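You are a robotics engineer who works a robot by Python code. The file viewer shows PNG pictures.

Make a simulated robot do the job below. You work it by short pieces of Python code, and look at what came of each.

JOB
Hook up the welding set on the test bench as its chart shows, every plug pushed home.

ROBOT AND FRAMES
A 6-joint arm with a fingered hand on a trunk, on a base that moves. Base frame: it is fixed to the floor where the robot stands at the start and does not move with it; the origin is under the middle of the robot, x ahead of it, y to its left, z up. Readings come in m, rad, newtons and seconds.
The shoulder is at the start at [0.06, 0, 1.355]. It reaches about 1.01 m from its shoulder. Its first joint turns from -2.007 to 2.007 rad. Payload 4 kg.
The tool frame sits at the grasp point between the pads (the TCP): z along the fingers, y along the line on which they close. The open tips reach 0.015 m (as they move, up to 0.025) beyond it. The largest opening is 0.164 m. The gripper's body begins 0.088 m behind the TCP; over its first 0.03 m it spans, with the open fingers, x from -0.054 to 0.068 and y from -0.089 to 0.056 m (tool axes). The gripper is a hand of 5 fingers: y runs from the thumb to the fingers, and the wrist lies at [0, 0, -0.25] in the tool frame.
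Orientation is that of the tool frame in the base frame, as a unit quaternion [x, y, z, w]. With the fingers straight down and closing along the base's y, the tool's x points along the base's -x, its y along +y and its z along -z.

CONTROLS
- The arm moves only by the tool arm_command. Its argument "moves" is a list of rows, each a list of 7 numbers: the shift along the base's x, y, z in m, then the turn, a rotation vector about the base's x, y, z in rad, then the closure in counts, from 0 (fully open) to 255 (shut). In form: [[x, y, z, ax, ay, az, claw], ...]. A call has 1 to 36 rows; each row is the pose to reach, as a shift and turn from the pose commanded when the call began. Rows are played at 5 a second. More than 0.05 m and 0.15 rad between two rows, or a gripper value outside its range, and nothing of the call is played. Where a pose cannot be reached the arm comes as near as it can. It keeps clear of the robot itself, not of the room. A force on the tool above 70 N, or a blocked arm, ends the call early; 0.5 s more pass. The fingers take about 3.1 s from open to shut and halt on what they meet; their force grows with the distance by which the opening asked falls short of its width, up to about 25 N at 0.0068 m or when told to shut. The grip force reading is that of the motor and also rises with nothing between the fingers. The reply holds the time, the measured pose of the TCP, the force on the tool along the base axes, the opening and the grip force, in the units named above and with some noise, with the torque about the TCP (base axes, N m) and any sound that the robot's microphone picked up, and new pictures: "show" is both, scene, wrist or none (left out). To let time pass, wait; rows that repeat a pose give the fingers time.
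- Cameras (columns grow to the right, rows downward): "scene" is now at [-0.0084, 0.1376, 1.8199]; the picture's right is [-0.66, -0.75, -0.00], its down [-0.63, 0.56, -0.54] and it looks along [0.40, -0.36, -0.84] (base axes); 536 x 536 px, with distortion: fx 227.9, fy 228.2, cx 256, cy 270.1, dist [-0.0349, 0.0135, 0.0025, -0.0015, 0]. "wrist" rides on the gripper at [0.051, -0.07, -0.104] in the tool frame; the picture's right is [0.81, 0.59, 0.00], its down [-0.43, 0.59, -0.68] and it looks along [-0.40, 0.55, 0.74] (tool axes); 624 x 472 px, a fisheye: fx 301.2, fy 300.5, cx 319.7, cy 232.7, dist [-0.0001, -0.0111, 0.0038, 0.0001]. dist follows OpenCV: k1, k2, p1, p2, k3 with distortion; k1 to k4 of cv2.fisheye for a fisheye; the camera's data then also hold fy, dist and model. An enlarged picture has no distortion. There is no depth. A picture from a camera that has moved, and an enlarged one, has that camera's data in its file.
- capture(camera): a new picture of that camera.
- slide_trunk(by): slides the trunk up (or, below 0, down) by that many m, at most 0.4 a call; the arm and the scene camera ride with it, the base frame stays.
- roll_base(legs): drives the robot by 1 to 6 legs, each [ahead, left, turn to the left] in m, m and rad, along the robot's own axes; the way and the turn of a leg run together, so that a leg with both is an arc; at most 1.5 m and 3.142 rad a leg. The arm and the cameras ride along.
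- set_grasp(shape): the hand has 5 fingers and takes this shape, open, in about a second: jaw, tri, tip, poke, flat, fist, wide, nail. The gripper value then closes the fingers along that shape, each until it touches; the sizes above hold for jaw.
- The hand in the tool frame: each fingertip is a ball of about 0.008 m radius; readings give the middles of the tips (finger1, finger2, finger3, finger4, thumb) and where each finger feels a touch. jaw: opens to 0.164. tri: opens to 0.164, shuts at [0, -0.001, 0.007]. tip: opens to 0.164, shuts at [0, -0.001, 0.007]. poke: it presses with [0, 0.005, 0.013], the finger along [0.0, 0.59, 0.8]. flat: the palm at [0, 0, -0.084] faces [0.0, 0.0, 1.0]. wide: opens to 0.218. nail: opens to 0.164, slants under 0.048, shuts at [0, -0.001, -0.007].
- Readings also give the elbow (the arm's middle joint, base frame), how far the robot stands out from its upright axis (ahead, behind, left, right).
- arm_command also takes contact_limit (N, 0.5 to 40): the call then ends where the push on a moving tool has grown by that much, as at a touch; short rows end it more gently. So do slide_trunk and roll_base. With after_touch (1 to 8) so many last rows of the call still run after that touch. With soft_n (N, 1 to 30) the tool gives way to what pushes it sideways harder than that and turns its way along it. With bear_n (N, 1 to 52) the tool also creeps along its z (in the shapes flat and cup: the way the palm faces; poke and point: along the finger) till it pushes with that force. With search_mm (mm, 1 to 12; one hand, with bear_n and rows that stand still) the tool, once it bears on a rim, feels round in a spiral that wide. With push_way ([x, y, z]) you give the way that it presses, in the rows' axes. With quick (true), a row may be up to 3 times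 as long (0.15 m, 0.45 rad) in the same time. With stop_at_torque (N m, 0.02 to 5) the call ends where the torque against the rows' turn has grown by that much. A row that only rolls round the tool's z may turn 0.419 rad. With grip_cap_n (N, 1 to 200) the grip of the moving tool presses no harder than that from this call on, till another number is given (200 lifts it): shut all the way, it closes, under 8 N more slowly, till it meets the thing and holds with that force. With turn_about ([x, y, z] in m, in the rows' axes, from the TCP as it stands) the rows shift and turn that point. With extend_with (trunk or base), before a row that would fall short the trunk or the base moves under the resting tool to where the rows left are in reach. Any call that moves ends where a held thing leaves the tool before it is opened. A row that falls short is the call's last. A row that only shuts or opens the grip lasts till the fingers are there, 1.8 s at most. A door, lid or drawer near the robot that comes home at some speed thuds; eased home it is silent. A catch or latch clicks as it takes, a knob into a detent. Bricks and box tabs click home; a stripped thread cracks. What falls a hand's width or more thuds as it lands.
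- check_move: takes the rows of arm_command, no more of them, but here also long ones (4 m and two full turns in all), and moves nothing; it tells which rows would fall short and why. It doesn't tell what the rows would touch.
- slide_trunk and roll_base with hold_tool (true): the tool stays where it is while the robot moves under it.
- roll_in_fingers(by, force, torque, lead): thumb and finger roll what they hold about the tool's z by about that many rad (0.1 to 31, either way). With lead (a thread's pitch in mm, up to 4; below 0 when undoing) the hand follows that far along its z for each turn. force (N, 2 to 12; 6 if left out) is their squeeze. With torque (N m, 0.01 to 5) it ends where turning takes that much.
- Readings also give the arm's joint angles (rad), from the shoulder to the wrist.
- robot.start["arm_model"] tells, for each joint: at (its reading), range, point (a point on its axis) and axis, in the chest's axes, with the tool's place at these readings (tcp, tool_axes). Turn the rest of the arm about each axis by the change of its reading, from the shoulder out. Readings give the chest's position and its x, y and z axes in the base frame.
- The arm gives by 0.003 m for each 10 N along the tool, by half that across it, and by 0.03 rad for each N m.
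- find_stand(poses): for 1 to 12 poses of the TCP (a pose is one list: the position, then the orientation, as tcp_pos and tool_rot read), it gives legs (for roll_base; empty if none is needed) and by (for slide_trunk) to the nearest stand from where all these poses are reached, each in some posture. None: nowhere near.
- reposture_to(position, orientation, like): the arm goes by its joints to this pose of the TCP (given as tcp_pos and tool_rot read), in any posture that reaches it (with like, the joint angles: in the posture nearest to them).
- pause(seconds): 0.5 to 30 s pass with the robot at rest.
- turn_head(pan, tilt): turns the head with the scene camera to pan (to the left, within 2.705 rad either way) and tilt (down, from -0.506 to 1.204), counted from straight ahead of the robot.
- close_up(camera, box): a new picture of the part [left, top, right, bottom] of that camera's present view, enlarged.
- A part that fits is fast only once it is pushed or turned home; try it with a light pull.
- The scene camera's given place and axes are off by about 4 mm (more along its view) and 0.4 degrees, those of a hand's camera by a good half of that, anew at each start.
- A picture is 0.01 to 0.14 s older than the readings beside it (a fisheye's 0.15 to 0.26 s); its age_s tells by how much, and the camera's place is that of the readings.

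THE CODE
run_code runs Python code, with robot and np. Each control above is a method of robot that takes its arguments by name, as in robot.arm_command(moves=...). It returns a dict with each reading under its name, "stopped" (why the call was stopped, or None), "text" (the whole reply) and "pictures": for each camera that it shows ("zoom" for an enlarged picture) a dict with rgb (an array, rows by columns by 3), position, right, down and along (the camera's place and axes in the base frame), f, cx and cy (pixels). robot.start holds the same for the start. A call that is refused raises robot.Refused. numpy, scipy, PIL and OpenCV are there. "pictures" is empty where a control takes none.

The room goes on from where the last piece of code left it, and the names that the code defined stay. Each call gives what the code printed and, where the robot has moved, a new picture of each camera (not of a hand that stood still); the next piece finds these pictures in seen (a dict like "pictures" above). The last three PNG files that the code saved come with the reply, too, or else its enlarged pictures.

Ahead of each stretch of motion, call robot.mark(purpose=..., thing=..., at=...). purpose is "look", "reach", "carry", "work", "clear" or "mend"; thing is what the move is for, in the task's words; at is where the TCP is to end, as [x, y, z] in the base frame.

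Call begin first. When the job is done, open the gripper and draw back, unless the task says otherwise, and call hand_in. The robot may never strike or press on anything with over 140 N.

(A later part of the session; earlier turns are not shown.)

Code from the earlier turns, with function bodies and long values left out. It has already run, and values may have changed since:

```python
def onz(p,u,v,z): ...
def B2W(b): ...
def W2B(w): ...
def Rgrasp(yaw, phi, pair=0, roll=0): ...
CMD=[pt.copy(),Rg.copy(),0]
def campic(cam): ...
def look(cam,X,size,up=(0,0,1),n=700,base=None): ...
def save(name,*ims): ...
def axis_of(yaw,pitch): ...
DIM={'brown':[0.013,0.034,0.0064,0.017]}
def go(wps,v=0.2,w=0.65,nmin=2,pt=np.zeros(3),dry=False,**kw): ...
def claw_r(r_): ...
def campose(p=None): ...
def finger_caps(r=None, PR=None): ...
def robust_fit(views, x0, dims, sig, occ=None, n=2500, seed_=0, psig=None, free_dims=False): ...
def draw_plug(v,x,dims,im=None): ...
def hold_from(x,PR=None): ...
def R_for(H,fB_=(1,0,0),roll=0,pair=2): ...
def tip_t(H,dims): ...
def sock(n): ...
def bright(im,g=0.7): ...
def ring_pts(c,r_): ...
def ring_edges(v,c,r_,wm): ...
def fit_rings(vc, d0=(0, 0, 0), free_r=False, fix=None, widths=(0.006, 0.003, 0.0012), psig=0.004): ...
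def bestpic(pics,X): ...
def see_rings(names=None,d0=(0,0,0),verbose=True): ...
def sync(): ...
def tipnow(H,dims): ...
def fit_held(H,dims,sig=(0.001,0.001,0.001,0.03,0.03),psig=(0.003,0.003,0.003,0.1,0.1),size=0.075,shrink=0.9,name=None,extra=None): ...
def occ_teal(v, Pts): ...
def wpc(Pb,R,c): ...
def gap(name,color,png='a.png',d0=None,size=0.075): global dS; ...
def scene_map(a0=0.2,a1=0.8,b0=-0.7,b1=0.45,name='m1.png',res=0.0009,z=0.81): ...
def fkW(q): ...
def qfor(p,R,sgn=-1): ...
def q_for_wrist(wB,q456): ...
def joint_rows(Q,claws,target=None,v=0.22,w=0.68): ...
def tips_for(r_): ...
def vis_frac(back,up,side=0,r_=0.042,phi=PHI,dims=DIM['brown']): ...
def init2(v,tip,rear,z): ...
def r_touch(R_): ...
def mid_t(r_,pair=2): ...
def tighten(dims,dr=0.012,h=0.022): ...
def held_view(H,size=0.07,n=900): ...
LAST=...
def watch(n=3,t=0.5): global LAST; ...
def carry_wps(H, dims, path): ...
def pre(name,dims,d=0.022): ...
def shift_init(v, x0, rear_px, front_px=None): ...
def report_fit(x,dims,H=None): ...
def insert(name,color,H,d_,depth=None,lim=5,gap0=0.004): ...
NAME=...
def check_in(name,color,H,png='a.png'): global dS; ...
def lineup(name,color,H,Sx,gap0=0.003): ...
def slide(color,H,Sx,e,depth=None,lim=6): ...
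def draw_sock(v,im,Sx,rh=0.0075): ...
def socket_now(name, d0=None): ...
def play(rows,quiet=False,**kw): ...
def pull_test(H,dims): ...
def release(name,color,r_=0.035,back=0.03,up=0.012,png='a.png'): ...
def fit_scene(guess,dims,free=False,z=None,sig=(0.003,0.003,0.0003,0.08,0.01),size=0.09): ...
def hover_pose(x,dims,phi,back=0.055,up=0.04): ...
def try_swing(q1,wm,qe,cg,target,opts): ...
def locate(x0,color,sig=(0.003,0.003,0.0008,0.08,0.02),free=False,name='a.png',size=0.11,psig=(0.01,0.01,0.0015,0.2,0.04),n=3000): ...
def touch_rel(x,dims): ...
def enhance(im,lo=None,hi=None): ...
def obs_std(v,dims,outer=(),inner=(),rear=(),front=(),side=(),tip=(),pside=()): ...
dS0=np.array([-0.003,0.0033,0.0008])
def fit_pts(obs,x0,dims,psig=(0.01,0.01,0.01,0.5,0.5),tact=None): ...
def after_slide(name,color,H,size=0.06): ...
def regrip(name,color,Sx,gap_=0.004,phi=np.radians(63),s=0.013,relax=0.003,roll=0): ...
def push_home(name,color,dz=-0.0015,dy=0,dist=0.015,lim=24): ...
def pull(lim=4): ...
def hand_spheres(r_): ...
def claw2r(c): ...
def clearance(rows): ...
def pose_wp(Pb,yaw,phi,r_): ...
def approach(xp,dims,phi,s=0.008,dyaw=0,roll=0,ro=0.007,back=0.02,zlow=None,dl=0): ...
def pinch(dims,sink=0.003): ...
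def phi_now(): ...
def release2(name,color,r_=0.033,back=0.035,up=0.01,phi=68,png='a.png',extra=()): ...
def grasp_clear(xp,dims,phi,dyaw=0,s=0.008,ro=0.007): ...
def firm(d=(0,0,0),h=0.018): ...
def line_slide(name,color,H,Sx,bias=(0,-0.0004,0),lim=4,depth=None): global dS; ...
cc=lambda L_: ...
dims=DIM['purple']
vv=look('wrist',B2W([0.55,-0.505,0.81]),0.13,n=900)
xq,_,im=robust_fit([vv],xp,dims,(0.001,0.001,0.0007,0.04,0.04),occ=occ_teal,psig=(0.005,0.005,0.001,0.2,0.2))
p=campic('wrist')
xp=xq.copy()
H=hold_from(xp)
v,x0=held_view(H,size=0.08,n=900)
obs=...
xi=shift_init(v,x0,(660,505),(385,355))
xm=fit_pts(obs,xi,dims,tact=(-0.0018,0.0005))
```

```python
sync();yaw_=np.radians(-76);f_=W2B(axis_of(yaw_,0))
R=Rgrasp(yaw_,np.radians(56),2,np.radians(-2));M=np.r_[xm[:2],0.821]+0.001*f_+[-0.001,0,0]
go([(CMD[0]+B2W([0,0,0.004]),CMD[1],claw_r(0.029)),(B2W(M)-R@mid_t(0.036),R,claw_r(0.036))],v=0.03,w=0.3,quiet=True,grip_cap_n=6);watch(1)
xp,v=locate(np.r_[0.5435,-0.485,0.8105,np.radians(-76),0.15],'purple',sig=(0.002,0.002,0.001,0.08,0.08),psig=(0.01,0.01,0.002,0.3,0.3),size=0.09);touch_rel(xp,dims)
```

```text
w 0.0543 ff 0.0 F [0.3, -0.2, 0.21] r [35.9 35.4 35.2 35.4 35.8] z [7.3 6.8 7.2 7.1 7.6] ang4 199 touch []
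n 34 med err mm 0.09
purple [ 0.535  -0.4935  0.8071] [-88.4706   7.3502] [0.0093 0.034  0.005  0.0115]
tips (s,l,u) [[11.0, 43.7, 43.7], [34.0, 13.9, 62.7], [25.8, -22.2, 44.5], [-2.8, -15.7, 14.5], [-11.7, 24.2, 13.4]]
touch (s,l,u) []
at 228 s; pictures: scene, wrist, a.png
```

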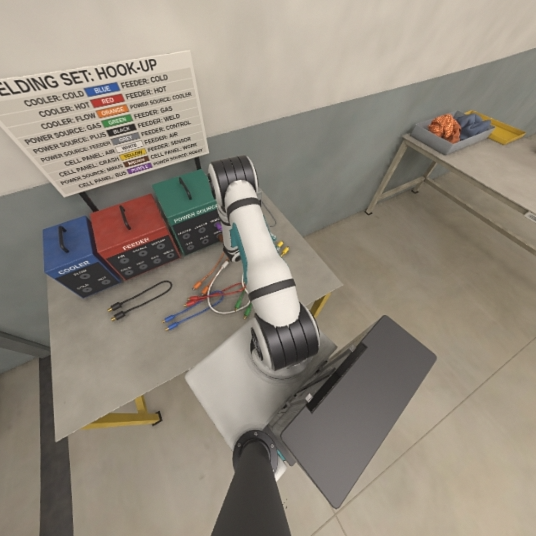

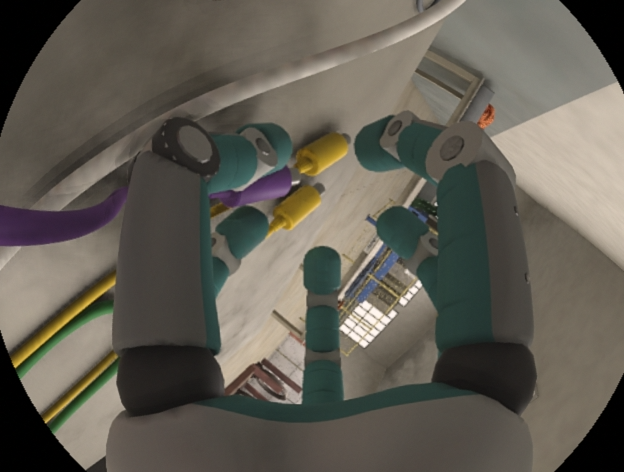

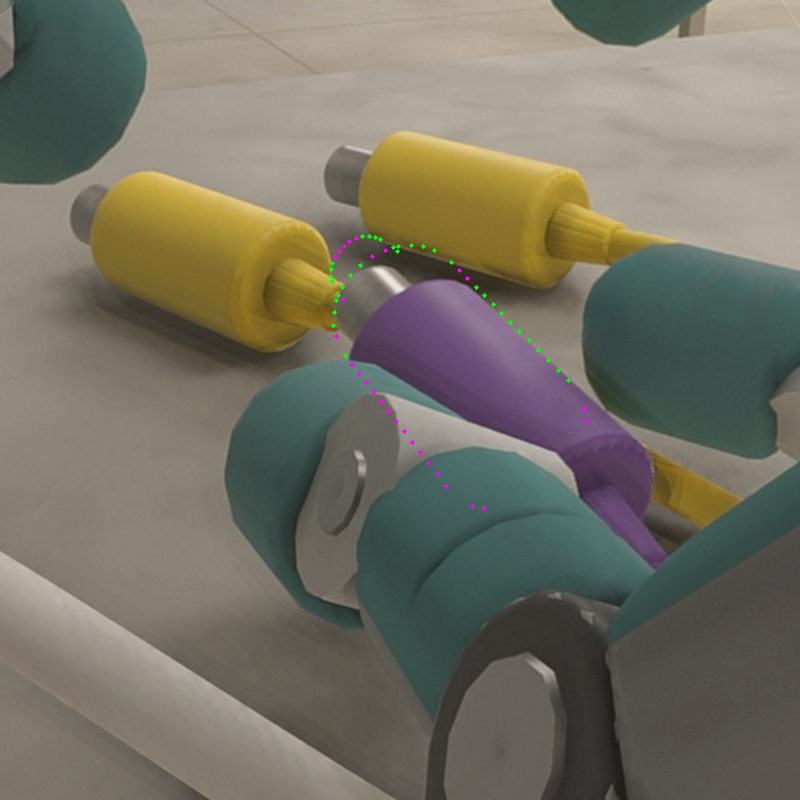

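```python
obs=obs_std(v,dims,front=[(350,355),(362,325),(390,297),(420,283),(450,280)],side=[(480,295),(540,353),(615,420)],tip=[(338,322),(342,295),(360,273),(382,265)],pside=[(400,277),(348,335)],rear=[(640,445),(653,475),(650,505),(643,520)],outer=[(570,450),(595,437)])
xi=shift_init(v,np.r_[0.54,-0.478,0.811,np.radians(-85),0.1],(580,505),(415,345))
xp=fit_pts(obs,xi,dims);print(xp,np.degrees(xp[3:]),'tip',xp[:3]+0.0455*W2B(axis_of(*xp[3:])));touch_rel(xp,dims)
save('a.png',draw_plug(v,xp,dims,bright(v['rgb'],0.8)))
print('yellow cord',[W2B(onz(v,u,v_,0.806)).round(4) for u,v_ in[(660,470),(725,515)]],[W2B(onz(v,u,v_,0.811)).round(4) for u,v_ in[(280,287),(335,308)]])
```

```text
rms 1.05 sd [0.0006 0.0008 0.0005 0.0107 0.0072]
[ 0.538  -0.4735  0.8098 -1.4549  0.1598] [-83.3622   9.1586] tip [ 0.5432 -0.5182  0.8171]
tips (s,l,u) [[35.0, 37.8, 36.9], [55.8, 6.2, 55.7], [44.0, -29.2, 38.2], [15.1, -20.5, 9.0], [9.7, 20.0, 7.6]]
touch (s,l,u) []
yellow cord [array([ 0.5219, -0.4842,  0.806 ]), array([ 0.5208, -0.4734,  0.806 ])] [array([ 0.5476, -0.5402,  0.811 ]), array([ 0.5432, -0.5304,  0.811 ])]
at 228 s; pictures: a.png
```

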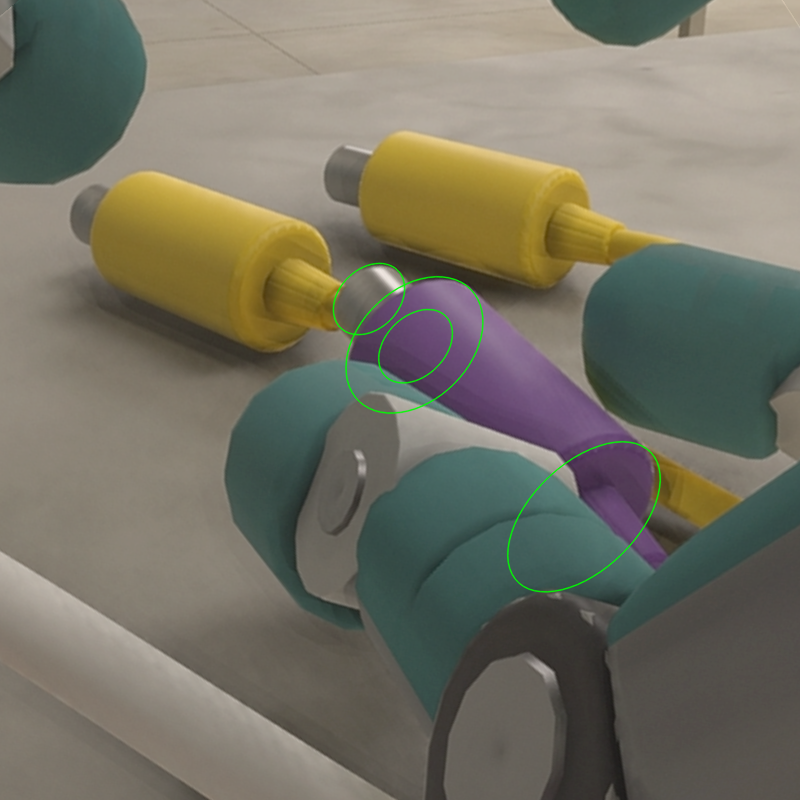

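```python
def tips_rel(xp):
    P,Rr=campose();f=W2B(axis_of(xp[3],0));l=np.array([-f[1],f[0],0]);T=[W2B(P+Rr@np.array(t)) for t in LAST['fingertips'][3:]];Tt=np.array(LAST['fingertips'])
    print('tips (s,l,z)',[(1000*np.array([(t-xp[:3])@f,(t-xp[:3])@l,t[2]])).round(1).tolist() for t in T],'r',(1000*np.hypot(Tt[:,0],Tt[:,1])).round(1),'F',LAST['wrist_force'],'touch z',[None if t is None else round(1000*W2B(P+Rr@np.array(t))[2],1) for t in LAST.get('touch') or []])
def land(xp,dims,phi,s=0.009,dyaw=0,roll=0,ro=0.008,dl=0,back=0.015,direct=False,zt=0.8085):
    # open tips come down to the bench beside the plug's rear; s = where they should end up along the plug after closing
    rt=r_touch(dims[0]);r0=rt+ro;f=W2B(axis_of(xp[3],0));l=np.array([-f[1],f[0],0]);R=Rgrasp(xp[3]+dyaw,phi,2,roll);fh=W2B(axis_of(xp[3]+dyaw,0))
    M=xp[:3]+s*f+(dl-0.0015)*l-0.809*(r0-(rt-0.004))*np.cos(phi)*fh;M[2]=zt
    w=lambda Pb,r_:(B2W(Pb)-R@mid_t(r_),R,claw_r(r_))
    sync();go(([] if direct else [w(M-back*fh+[0,0,0.022],r0)])+[w(M+[0,0,0.007],r0)],v=0.07,w=0.4,quiet=True,grip_cap_n=4)
    r=go([w(M+[0,0,-0.002],r0)],v=0.02,contact_limit=3,quiet=True)
    if r['stopped']:sync()
    tips_rel(xp);return dict(R=R,M=M,rt=rt,phi=phi,zt=zt)
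def close_low(G,xp,extra=0.001,lim=8):
    R=G['R'];rt=G['rt'];zend=G['zt']-extra-W2B(R@mid_t(rt-0.004))[2];dz=zend-W2B(CMD[0])[2];c0=CMD[2];c1=claw_r(rt-0.007)
    r=play([[0,0,dz*k,0,0,0,round(c0+(c1-c0)*kc)] for k,kc in[(0.25,0.35),(0.55,0.7),(0.85,1),(1,1),(1,1)]],grip_cap_n=5,contact_limit=lim,quiet=True)
    if r['stopped']:sync();CMD[2]=c1
    watch(1);tips_rel(xp)
G=land(xp,dims,np.radians(56),s=0.008,ro=0.009,dl=-0.001,direct=True,roll=np.radians(-2))
```

```text
STOPPED stopped in row 4: the force on the tool changed by as much as was asked; the commanded pose now lies on the row's line, as far along as the tool got
tips (s,l,z) [[2.6, -22.2, 812.8], [2.0, 20.7, 810.2]] r [36.3 36.5 35.2 35.8 37.3] F [-0.4, -0.8, 1.2] touch z []
at 231 s; pictures: scene, wrist
```

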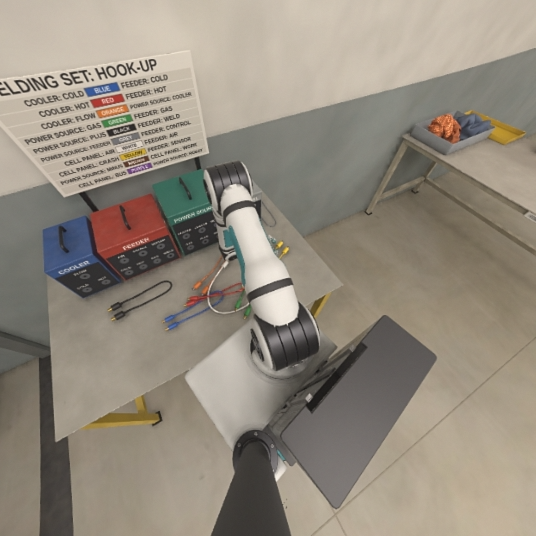

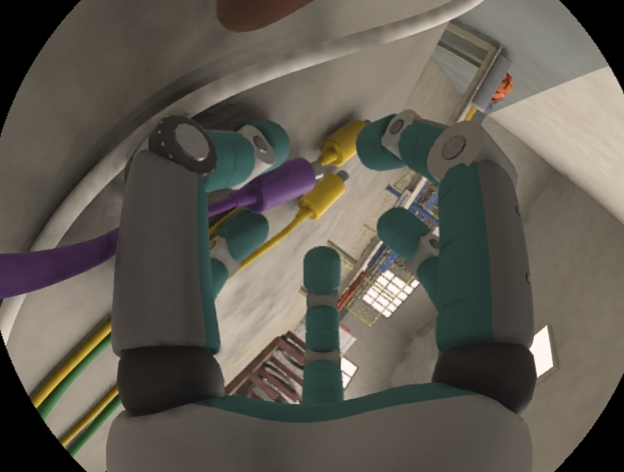

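```python
close_low(G,xp)
H=hold_from(xp);v,x0=held_view(H,size=0.08,n=900);save('a.png',draw_plug(v,x0,dims,enhance(v['rgb'])));touch_rel(x0,dims)
```

```text
STOPPED stopped in row 5: the force on the tool changed by as much as was asked; the commanded pose now lies on the row's line, as far along as the tool got
w 0.0303 ff 5.1 F [0.64, 0.04, 2.57] r [16.3 15.  14.3 21.1 21.6] z [3.1 2.8 3.2 5.5 6.4] ang4 181 touch [0, 0, 0, 1, 1]
tips (s,l,z) [[9.8, -15.7, 817.5], [7.7, 13.5, 812.1]] r [16.3 15.  14.3 21.1 21.6] F [0.6, 0.7, 2.0] touch z [None, None, None, np.float64(814.8), np.float64(812.6)]
tips (s,l,u) [[21.1, 17.2, 19.3], [27.9, 2.4, 27.2], [20.3, -12.4, 19.0], [10.8, -15.7, 5.9], [8.0, 13.5, 0.9]]
touch (s,l,u) [None, None, None, [9.0, -9.4, 3.5], [8.0, 7.6, 1.5]]
at 239 s; pictures: scene, wrist, a.png
```

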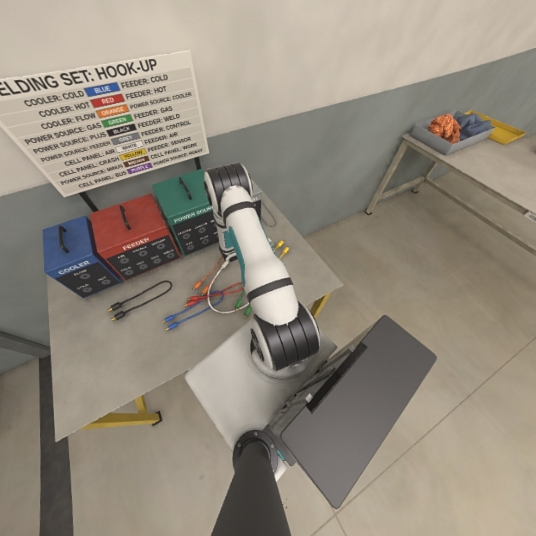

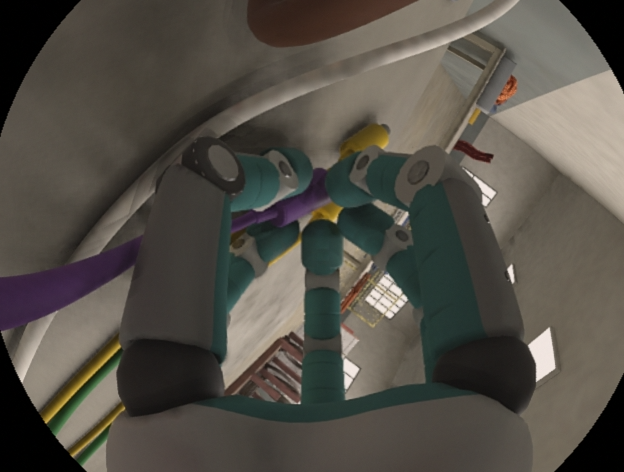

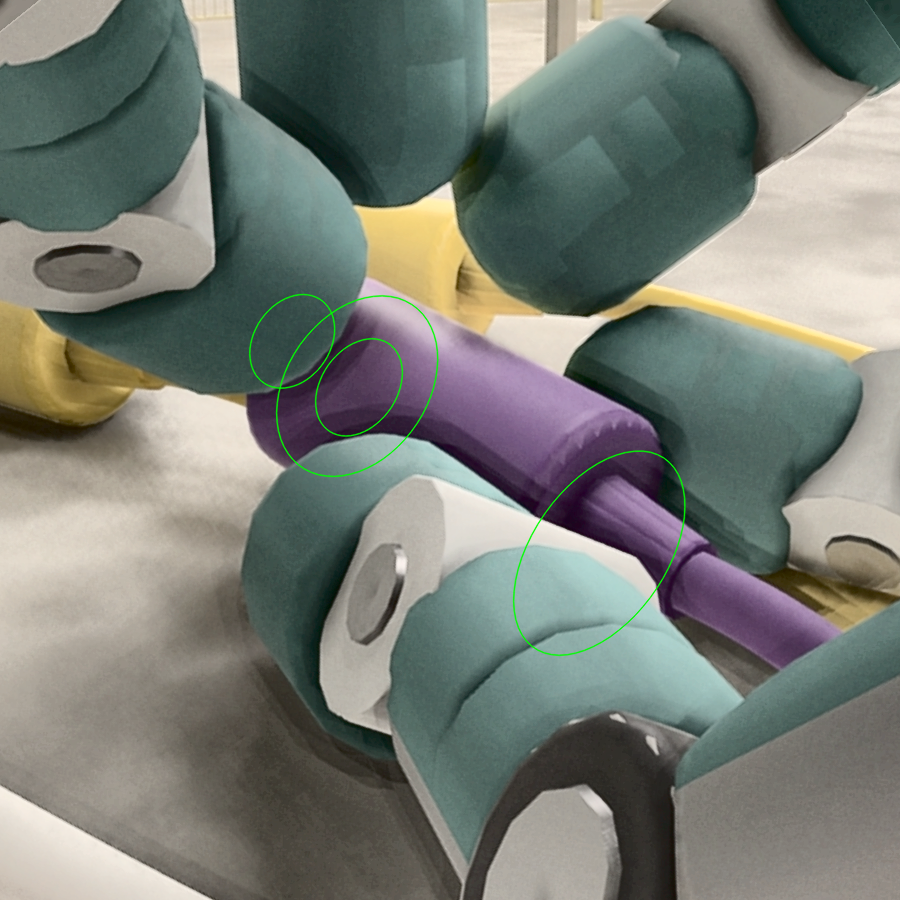

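```python
obs=obs_std(v,dims,outer=[(535,480),(548,450),(575,420),(600,409)],inner=[(555,465),(585,435),(615,421)],rear=[(630,410),(652,425),(663,455),(660,490)],front=[(248,395),(248,415),(260,447),(285,465)],side=[(372,281),(470,330),(565,378)])
xi=shift_init(v,x0,(580,510),(332,375))
xm=fit_pts(obs,xi,dims,tact=(-0.0018,0.0005));Hn=report_fit(xm,dims);touch_rel(xm,dims)
save('a.png',draw_plug(v,xm,dims,enhance(v['rgb'])))
```

```text
rms 1.55 sd [0.     0.0002 0.0001 0.007  0.0087]
plug [ 0.5378 -0.4748  0.8129] [-76.7169   7.5329] tips s [20.8 25.7 16.6  7.3  7.9] radial [22.9 25.3 21.9 16.7 13.1] phi_eff 47
tips (s,l,u) [[20.8, 15.5, 16.9], [25.7, 0.1, 25.3], [16.6, -13.8, 17.0], [7.3, -16.3, 3.7], [7.9, 13.0, -1.9]]
touch (s,l,u) [None, None, None, [6.2, -9.9, 1.2], [7.2, 7.2, -1.2]]
at 243 s; pictures: a.png
```

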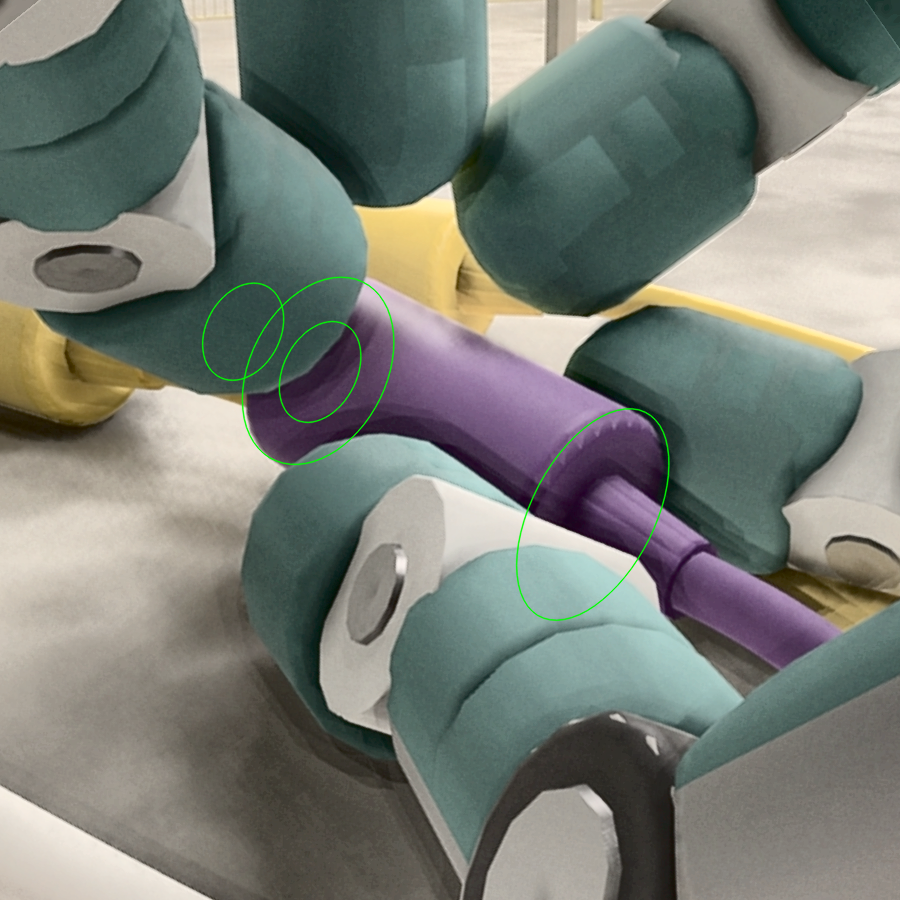

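```python
sync()
r=play([[0,0,-0.002,0,0,0,CMD[2]],[0,0,-0.004,0,0,0,CMD[2]],[0,0,-0.0055,0,0,0,CMD[2]]],contact_limit=10,grip_cap_n=4,quiet=True)
watch(1);tips_rel(xm)
v,x0=held_view(Hn,size=0.08,n=900);save('a.png',draw_plug(v,x0,dims,enhance(v['rgb'])))
```

```text
w 0.0283 ff 3.8 F [1.33, 0.93, 10.74] r [16.5 16.4 15.  21.4 21.1] z [4.1 4.2 3.5 5.3 5.6] ang4 180 touch [0, 0, 0, 1, 1]
tips (s,l,z) [[5.3, -16.5, 816.3], [6.6, 13.5, 811.9]] r [16.5 16.4 15.  21.4 21.1] F [1.3, 1.1, 11.4] touch z [None, None, None, np.float64(813.7), np.float64(812.8)]
at 250 s; pictures: scene, wrist, a.png
```

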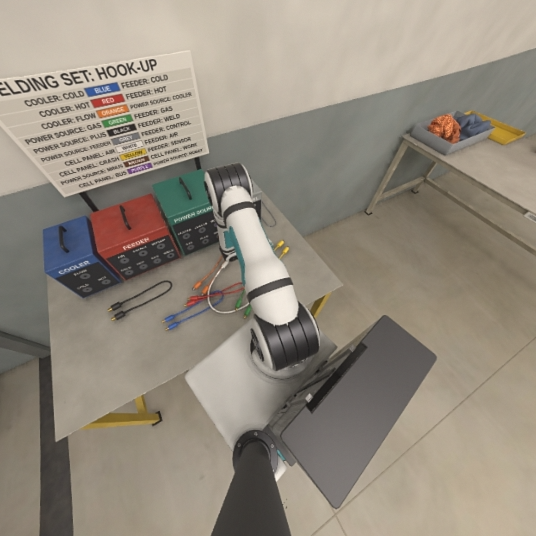

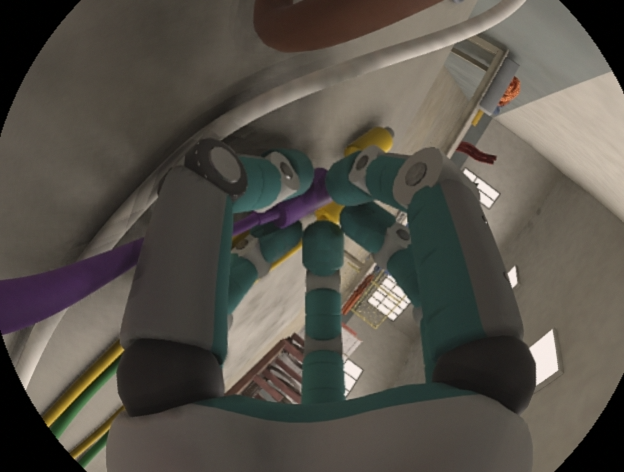

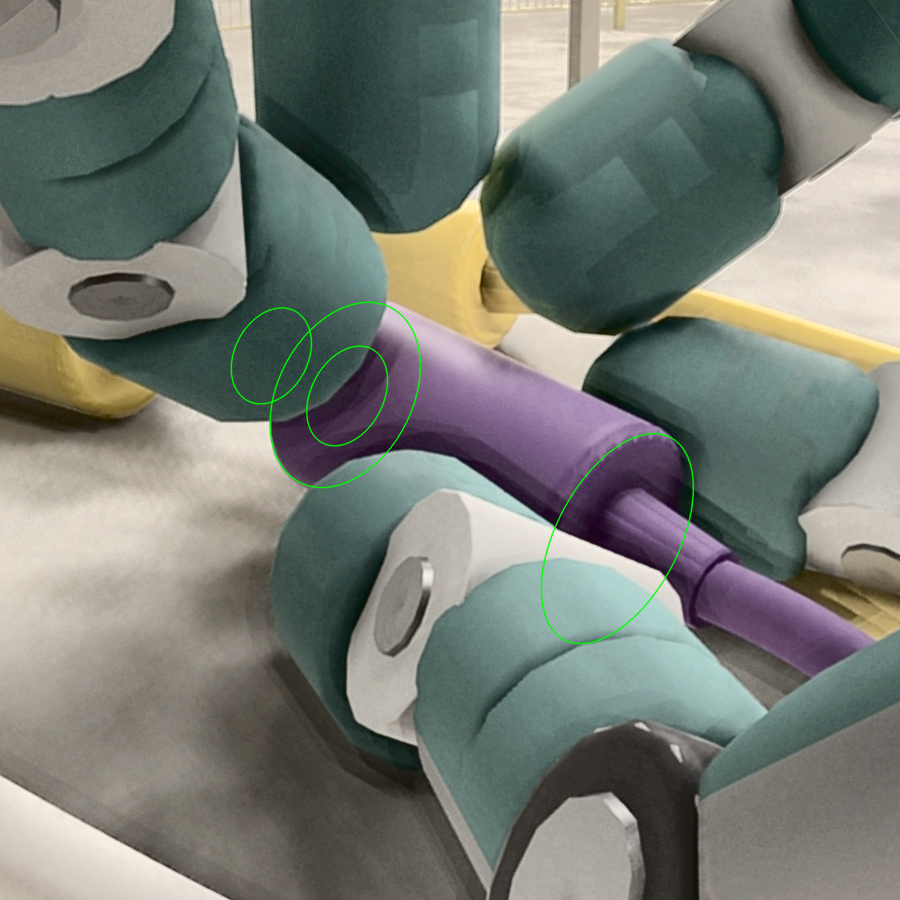

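```python
H=Hn
def firm(d=(0,0,0),h=0.018,rr=0.0165,cap=9):
    d=np.array(d,float);sync();c=claw_r(rr)
    play([np.r_[B2W(k*d+[0,0,k*h]),0,0,0,c] for k in(0.08,0.25,0.5,0.8,1)],grip_cap_n=cap,quiet=True)
robot.mark(purpose='carry',thing='purple plug to CELL PANEL BUS socket',at=B2W(pre('c_bus',dims,0.018)).tolist())
firm((0.002,0.003,0),0.028);watch(1)
v,x0=held_view(H,size=0.08,n=900);save('a.png',draw_plug(v,x0,dims,enhance(v['rgb'])))
```

```text
w 0.0245 ff 9.1 F [-0.15, -0.12, -0.1] r [10.  10.3 10.2 19.2 18.8] z [1.  2.1 1.5 3.4 5.5] ang4 175 touch [0, 0, 0, 1, 1]
at 253 s; pictures: scene, wrist, a.png
```

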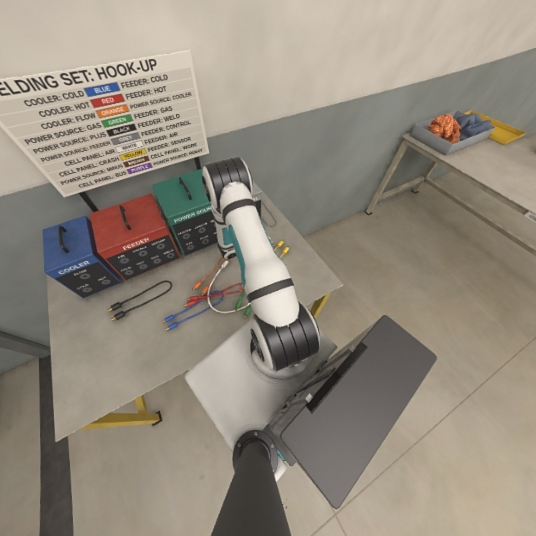

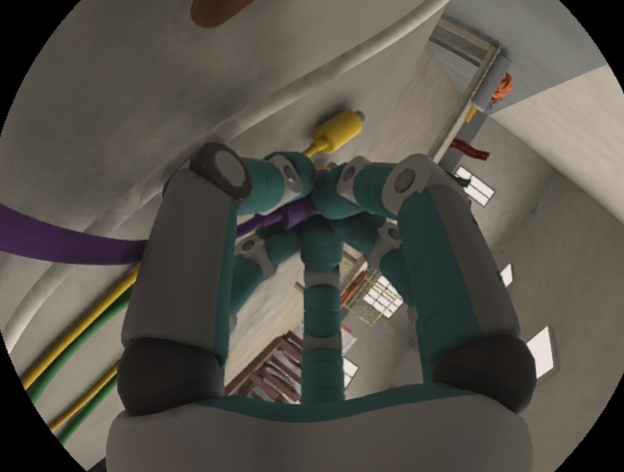

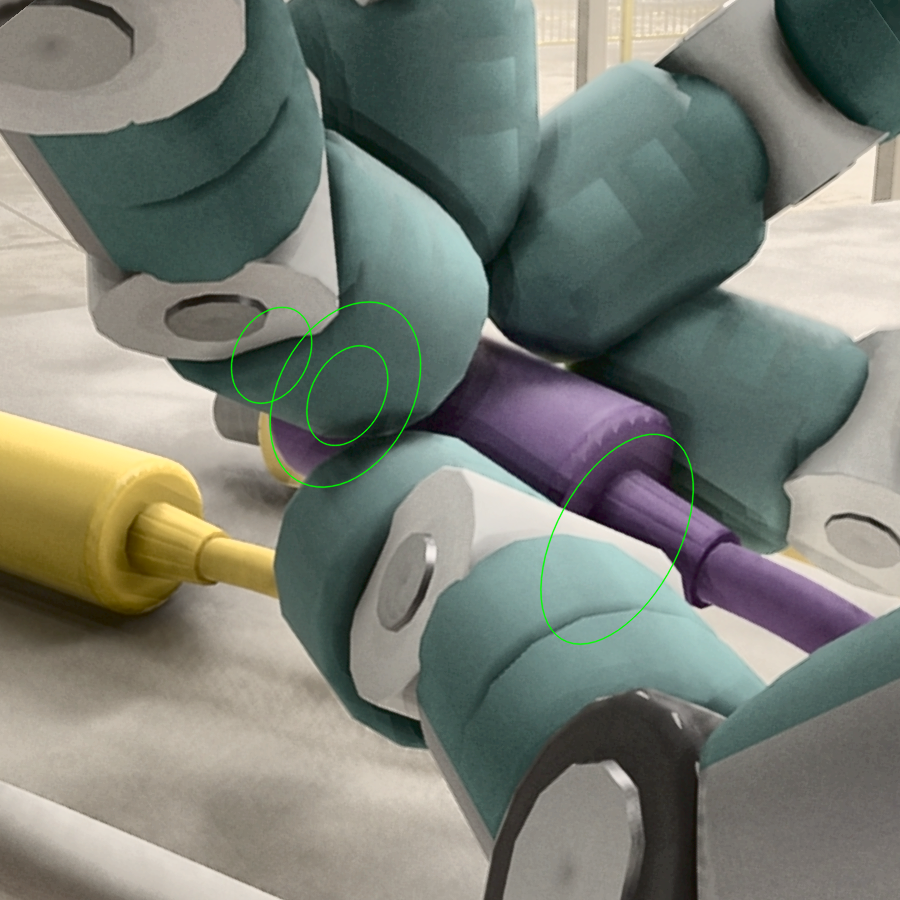

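```python
obs=obs_std(v,dims,outer=[(550,470),(565,440),(590,415),(620,402)],inner=[(572,455),(598,430),(630,415)],rear=[(645,404),(665,420),(671,450),(667,480)],front=[(272,420),(273,440),(283,465)],side=[(485,337),(540,360),(600,386)])
xi=shift_init(v,x0,(595,505),(348,392))
xm=fit_pts(obs,xi,dims,tact=(-0.0018,0.0005));H=report_fit(xm,dims);touch_rel(xm,dims)
save('a.png',draw_plug(v,xm,dims,enhance(v['rgb'])))
```

```text
rms 1.62 sd [0.001  0.0013 0.0005 0.0172 0.0115]
plug [ 0.5356 -0.4774  0.8342] [-74.3582   6.135 ] tips s [12.8 17.8 11.2  3.2  5.2] radial [20.5 22.4 18.9 14.6 14.1] phi_eff 49
tips (s,l,u) [[12.8, 12.8, 16.0], [17.8, 3.4, 22.1], [11.2, -6.7, 17.6], [3.2, -12.8, 6.9], [5.2, 14.1, -0.1]]
touch (s,l,u) [None, None, None, [5.7, -8.5, 5.2], [4.8, 9.4, 0.1]]
at 257 s; pictures: a.png
```

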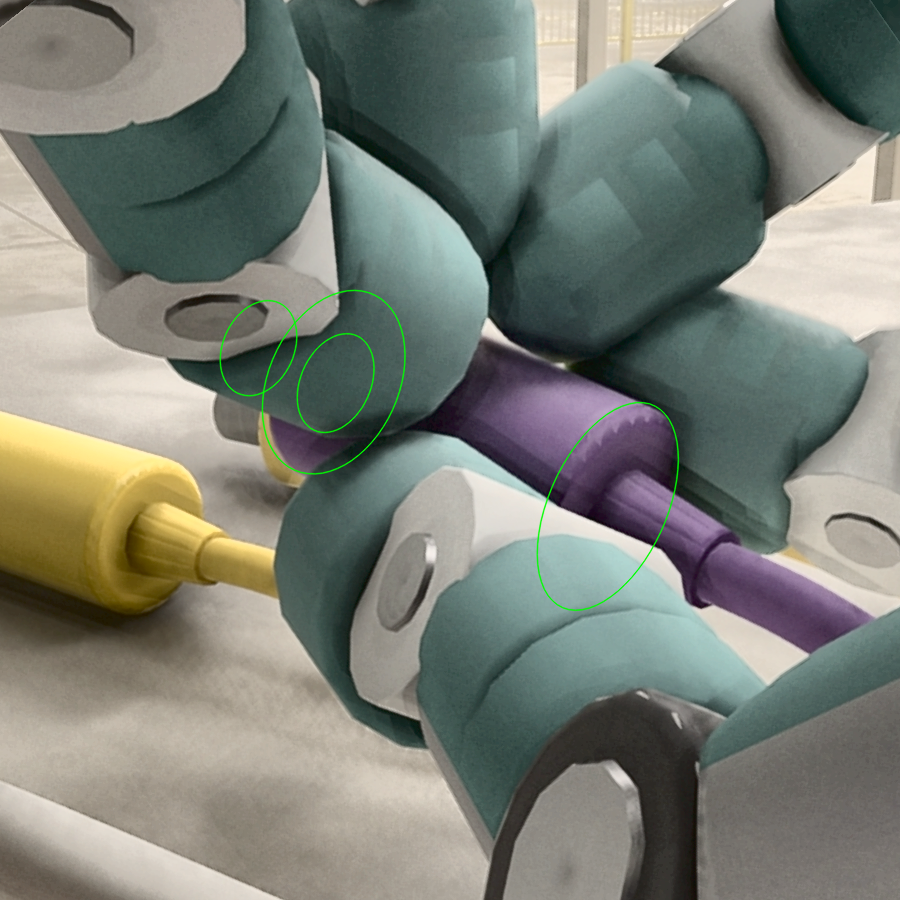

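```python
c=claw_r(0.0185)
play([[0,0,-0.002,0,0,0,c],[0,0,-0.004,0,0,0,c]],grip_cap_n=6,quiet=True);watch(2)
v,x0=held_view(H,size=0.08,n=900);save('a.png',draw_plug(v,x0,dims,enhance(v['rgb'])))
```

```text
w 0.0226 ff 6.3 F [-0.27, -0.04, -0.09] r [11.3 11.9 10.5 19.2 20.2] z [2.  3.1 1.8 5.1 4.8] ang4 175 touch [0, 0, 0, 1, 1]
w 0.0226 ff 5.8 F [-0.06, 0.12, 0.19] r [11.3 11.9 10.5 19.2 20.2] z [2.  3.1 1.8 5.1 4.8] ang4 175 touch [0, 0, 0, 1, 1]
at 260 s; pictures: scene, wrist, a.png
```

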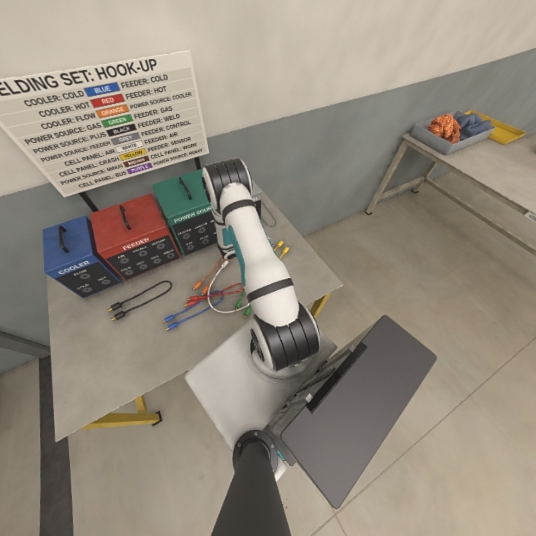

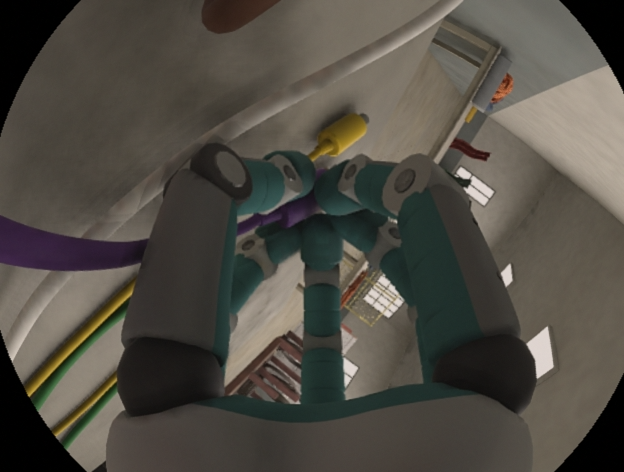

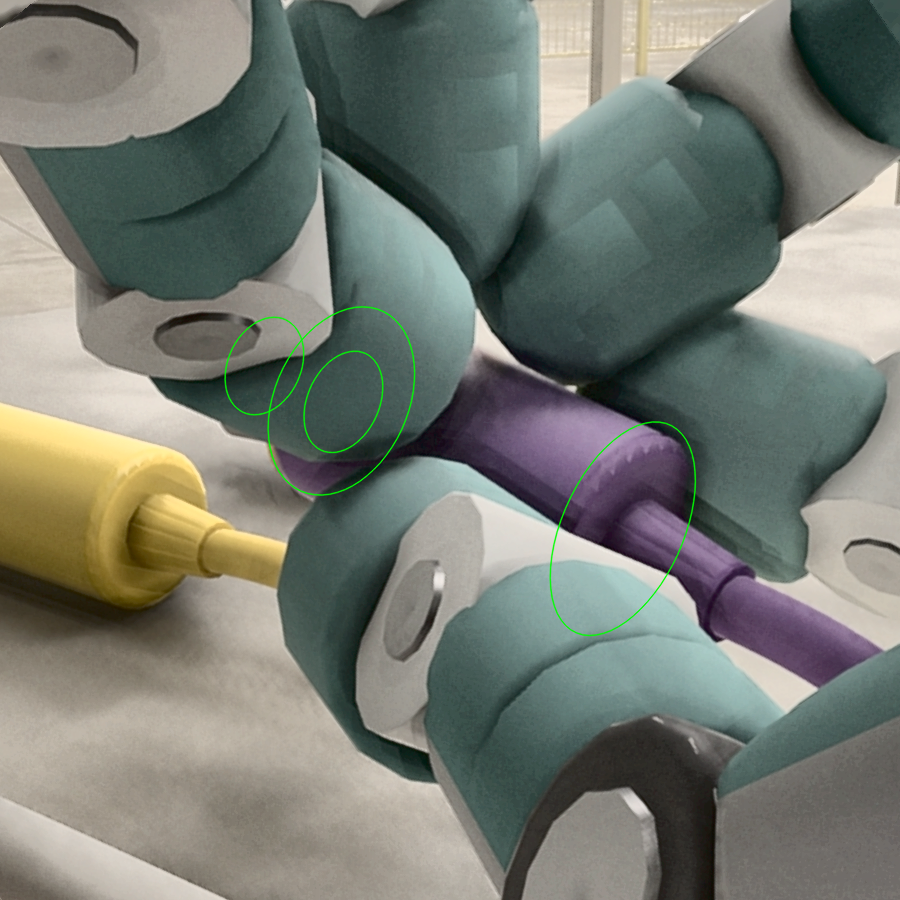

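```python
wps=carry_wps(H,dims,[((0.555,-0.48,0.875),-48,3),((0.605,-0.492,0.925),-10,1),(pre('c_bus',dims,0.018),0,0)])
rows=go(wps,v=0.12,w=0.5,pt=H[0],dry=True);print(clearance(rows).min(0))
go(wps,v=0.12,w=0.5,pt=H[0],quiet=True);watch(1)
v,x0=held_view(H,size=0.06,n=1000);save('a.png',enhance(v['rgb']));save('b.png',draw_plug(v,x0,dims,enhance(v['rgb'])))
```

```text
rows 15 maxerr 8.582636365895238e-06 margins [1.1963 1.0593 0.3887 1.3953 0.4983 2.0717] min|q6| 0.5075717748424055 end [ 0.7584  0.7714  1.9669 -0.6307 -0.5076  0.9303]
[0.0237 0.0233]
w 0.0213 ff 3.2 F [0.16, 0.49, -0.29] r [14.3 12.6 12.2 20.7 21.4] z [4.4 3.6 3.8 5.7 6.8] ang4 178 touch [0, 0, 0, 1, 1]
at 266 s; pictures: scene, wrist, a.png, b.png
```

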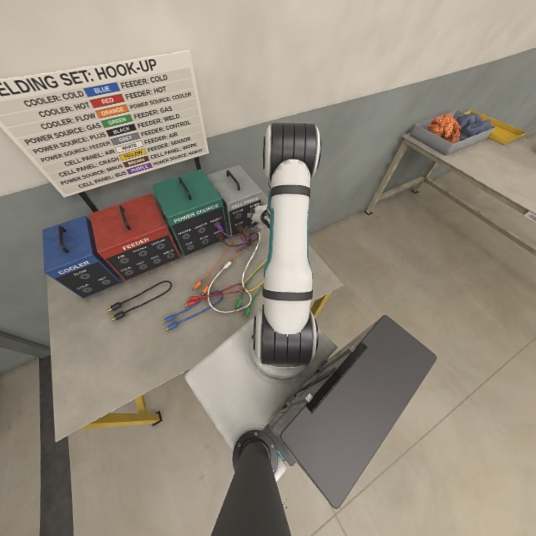

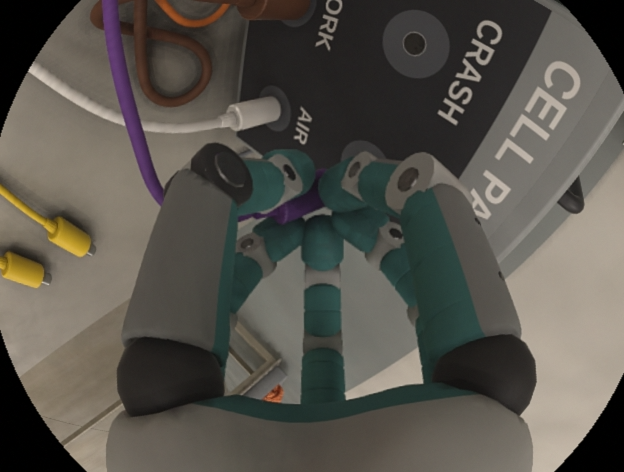

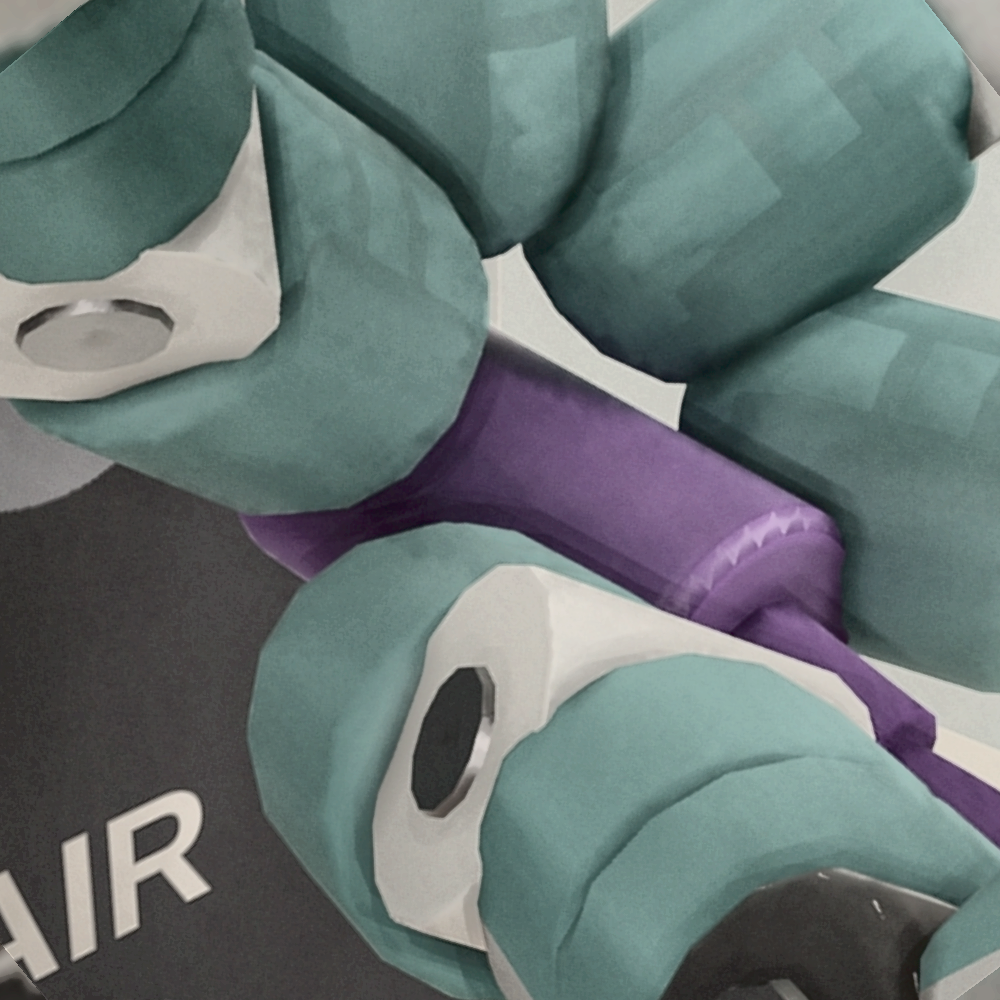

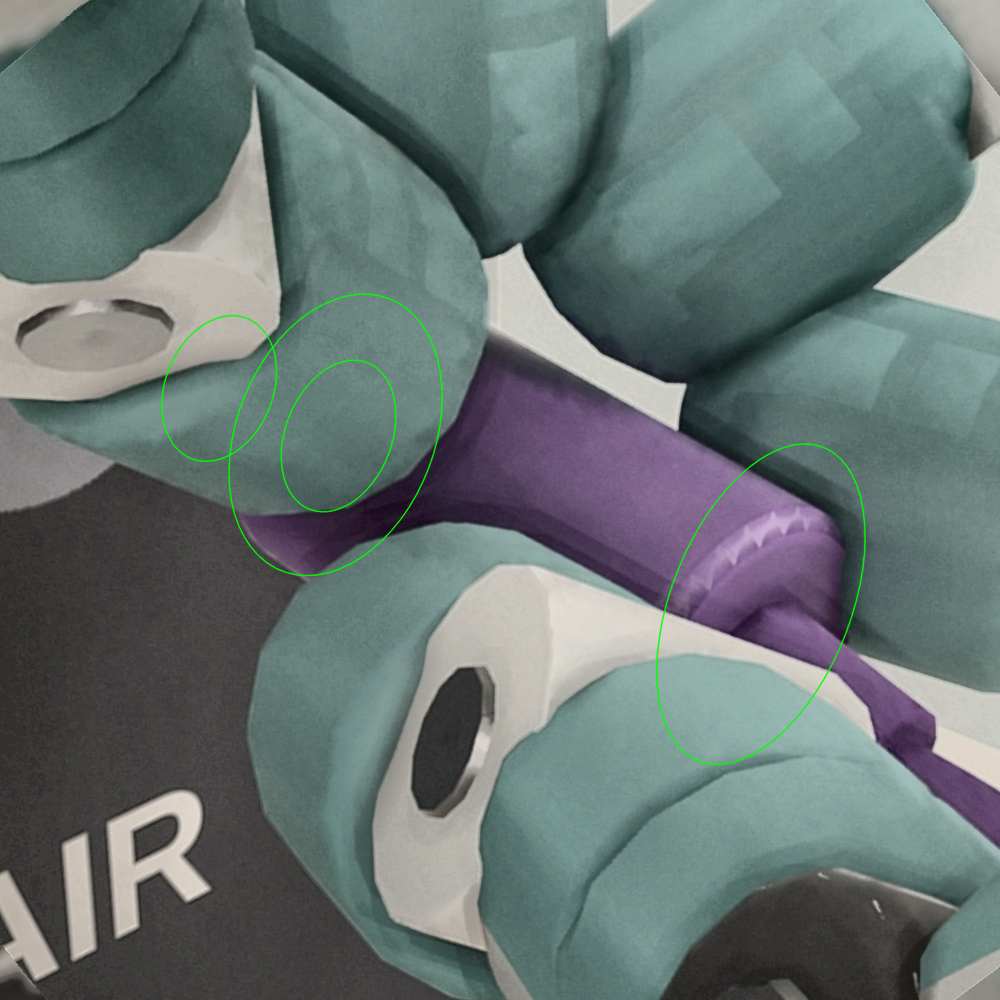

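```python
obs=obs_std(v,dims,outer=[(678,590),(700,560),(735,528),(775,508)],inner=[(692,612),(720,578),(760,545),(800,530)],rear=[(812,506),(835,525),(845,560),(846,620)],front=[(240,517),(252,542),(272,560)],side=[(492,328),(580,376),(675,427),(302,579)])
xi=shift_init(v,x0,(735,665),(345,425))
xa=fit_pts(obs,xi,dims);report_fit(xa,dims)
xm=fit_pts(obs,xi,dims,tact=(-0.0018,0.0003));Hn=report_fit(xm,dims);touch_rel(xm,dims)
save('a.png',draw_plug(v,xm,dims,enhance(v['rgb'])))
```

```text
rms 1.49 sd [0.0007 0.0011 0.0006 0.0129 0.0098]
plug [ 0.6486 -0.4912  0.9309] [-0.9521  8.4961] tips s [21.4 25.5 17.4  6.8  6.9] radial [18.9 21.3 20.2 18.  12.2] phi_eff 41
rms 1.44 sd [0.0003 0.0004 0.0002 0.0116 0.0095]
plug [ 0.6494 -0.4924  0.9303] [-0.6191  8.2721] tips s [20.6 24.7 16.6  6.   6.3] radial [20.2 22.1 20.1 17.1 13.3] phi_eff 41
tips (s,l,u) [[20.6, 13.2, 15.3], [24.7, -0.7, 22.1], [16.6, -11.9, 16.3], [6.0, -16.4, 5.0], [6.3, 13.3, -0.7]]
touch (s,l,u) [None, None, None, [7.2, -10.5, 3.0], [7.1, 7.3, -0.5]]
at 266 s; pictures: a.png
```

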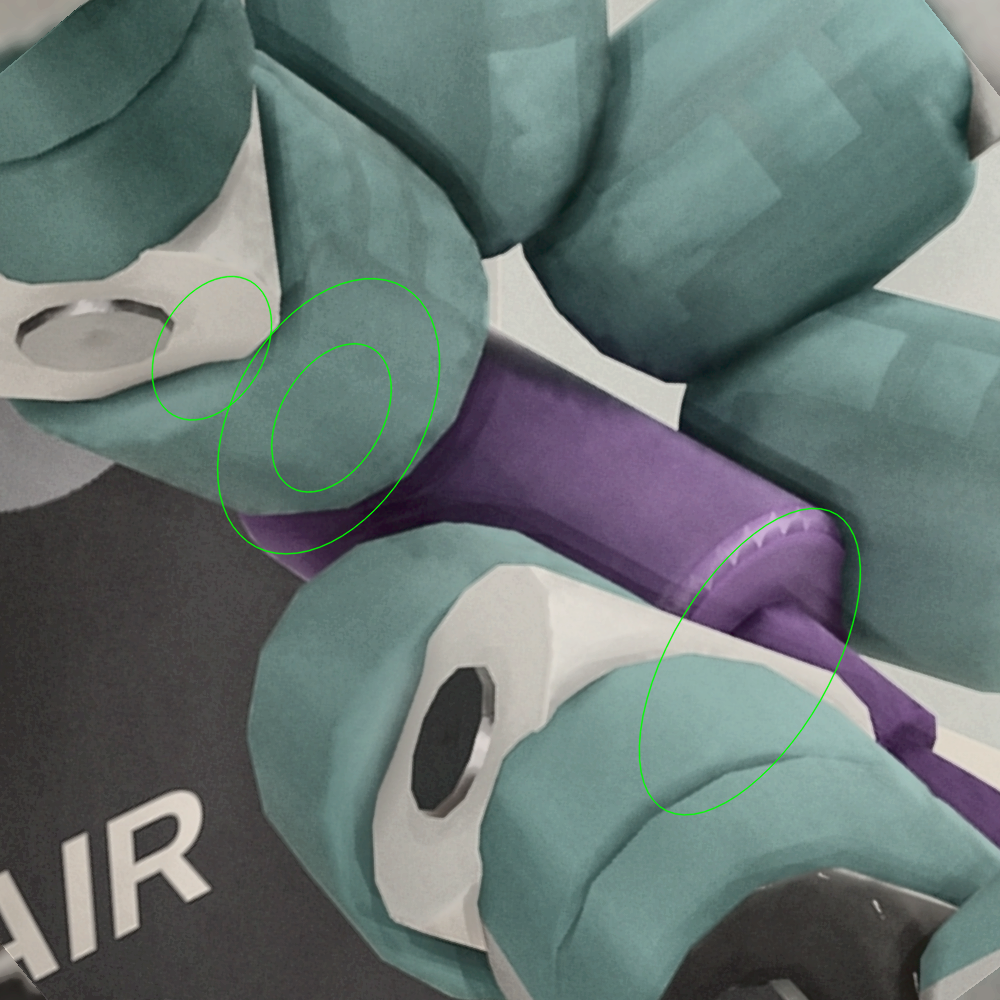

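```python
H=Hn
Sx=socket_now('c_bus',dS0);dS=Sx-sock('c_bus');print(Sx)
def knuckle_gap(Sx,PR=None):
    P,R=PR or campose();return np.array([[1000*(Sx[0]-W2B(P+R@p_)[0]-rad) for p_ in (a,b)] for a,b,rad in finger_caps()]).reshape(5,6).min(1).round(1)
def lineup2(name,color,H,Sx,gap0=0.003,pitch=0,bias=(0,0,0)):
    dims=DIM[color];Ri=R_for(H,W2B(axis_of(0,np.radians(pitch))));tt=tip_t(H,dims);sync()
    w=lambda t:(B2W(t+np.array(bias))-Ri@tt,Ri,CMD[2])
    print('finger gaps at lineup',knuckle_gap(Sx,w(Sx+[-gap0,0,0])[:2]))
    robot.mark(purpose='work',thing='%s plug into %s'%(color,NAME[name]),at=w(Sx+[dims[3],0,0])[0].tolist())
    go([w(Sx+[-gap0-0.003,0,0]),w(Sx+[-gap0,0,0])],v=0.035,w=0.25,pt=tt,quiet=True);watch(1)
lineup2('c_bus','purple',H,Sx,gap0=0.004,pitch=4.5)
Sx=socket_now('c_bus');print('e',tipnow(H,dims)-Sx,knuckle_gap(Sx))
v,x0=held_view(H,size=0.06,n=1000);save('a.png',enhance(v['rgb']));save('b.png',draw_sock(v,draw_plug(v,x0,dims,enhance(v['rgb'])),Sx,0.0058))
vs=look('scene',B2W(Sx+[-0.02,0,0]),0.09,n=600);save('c.png',draw_plug(vs,x0,dims,bright(vs['rgb'],0.7)))
```

```text
rings shift [-0.002   0.0039  0.0016] {'c_air': (58, 0.28), 'c_crash': (72, 0.13)}
own ring [-0.0023  0.0041  0.0017] [(31, 0.04)]
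[ 0.7147 -0.4936  0.9367]
finger gaps at lineup [18.5 11.2 22.6 32.3 31.6]
w 0.0223 ff 4.1 F [0.17, 0.32, -0.57] r [12.3 13.1 11.  18.6 20.8] z [3.3 3.7 3.2 6.1 6.9] ang4 174 touch [0, 0, 0, 1, 1]
rings shift [-0.002   0.0034  0.002 ] {'c_air': (58, 0.52), 'c_crash': (72, 0.09)}
own ring [-0.0021  0.0037  0.0016] [(22, 0.04)]
e [-0.0043 -0.0002 -0.0012] [20.  11.  23.2 30.7 31.5]
at 269 s; pictures: scene, wrist, a.png, b.png, c.png
```

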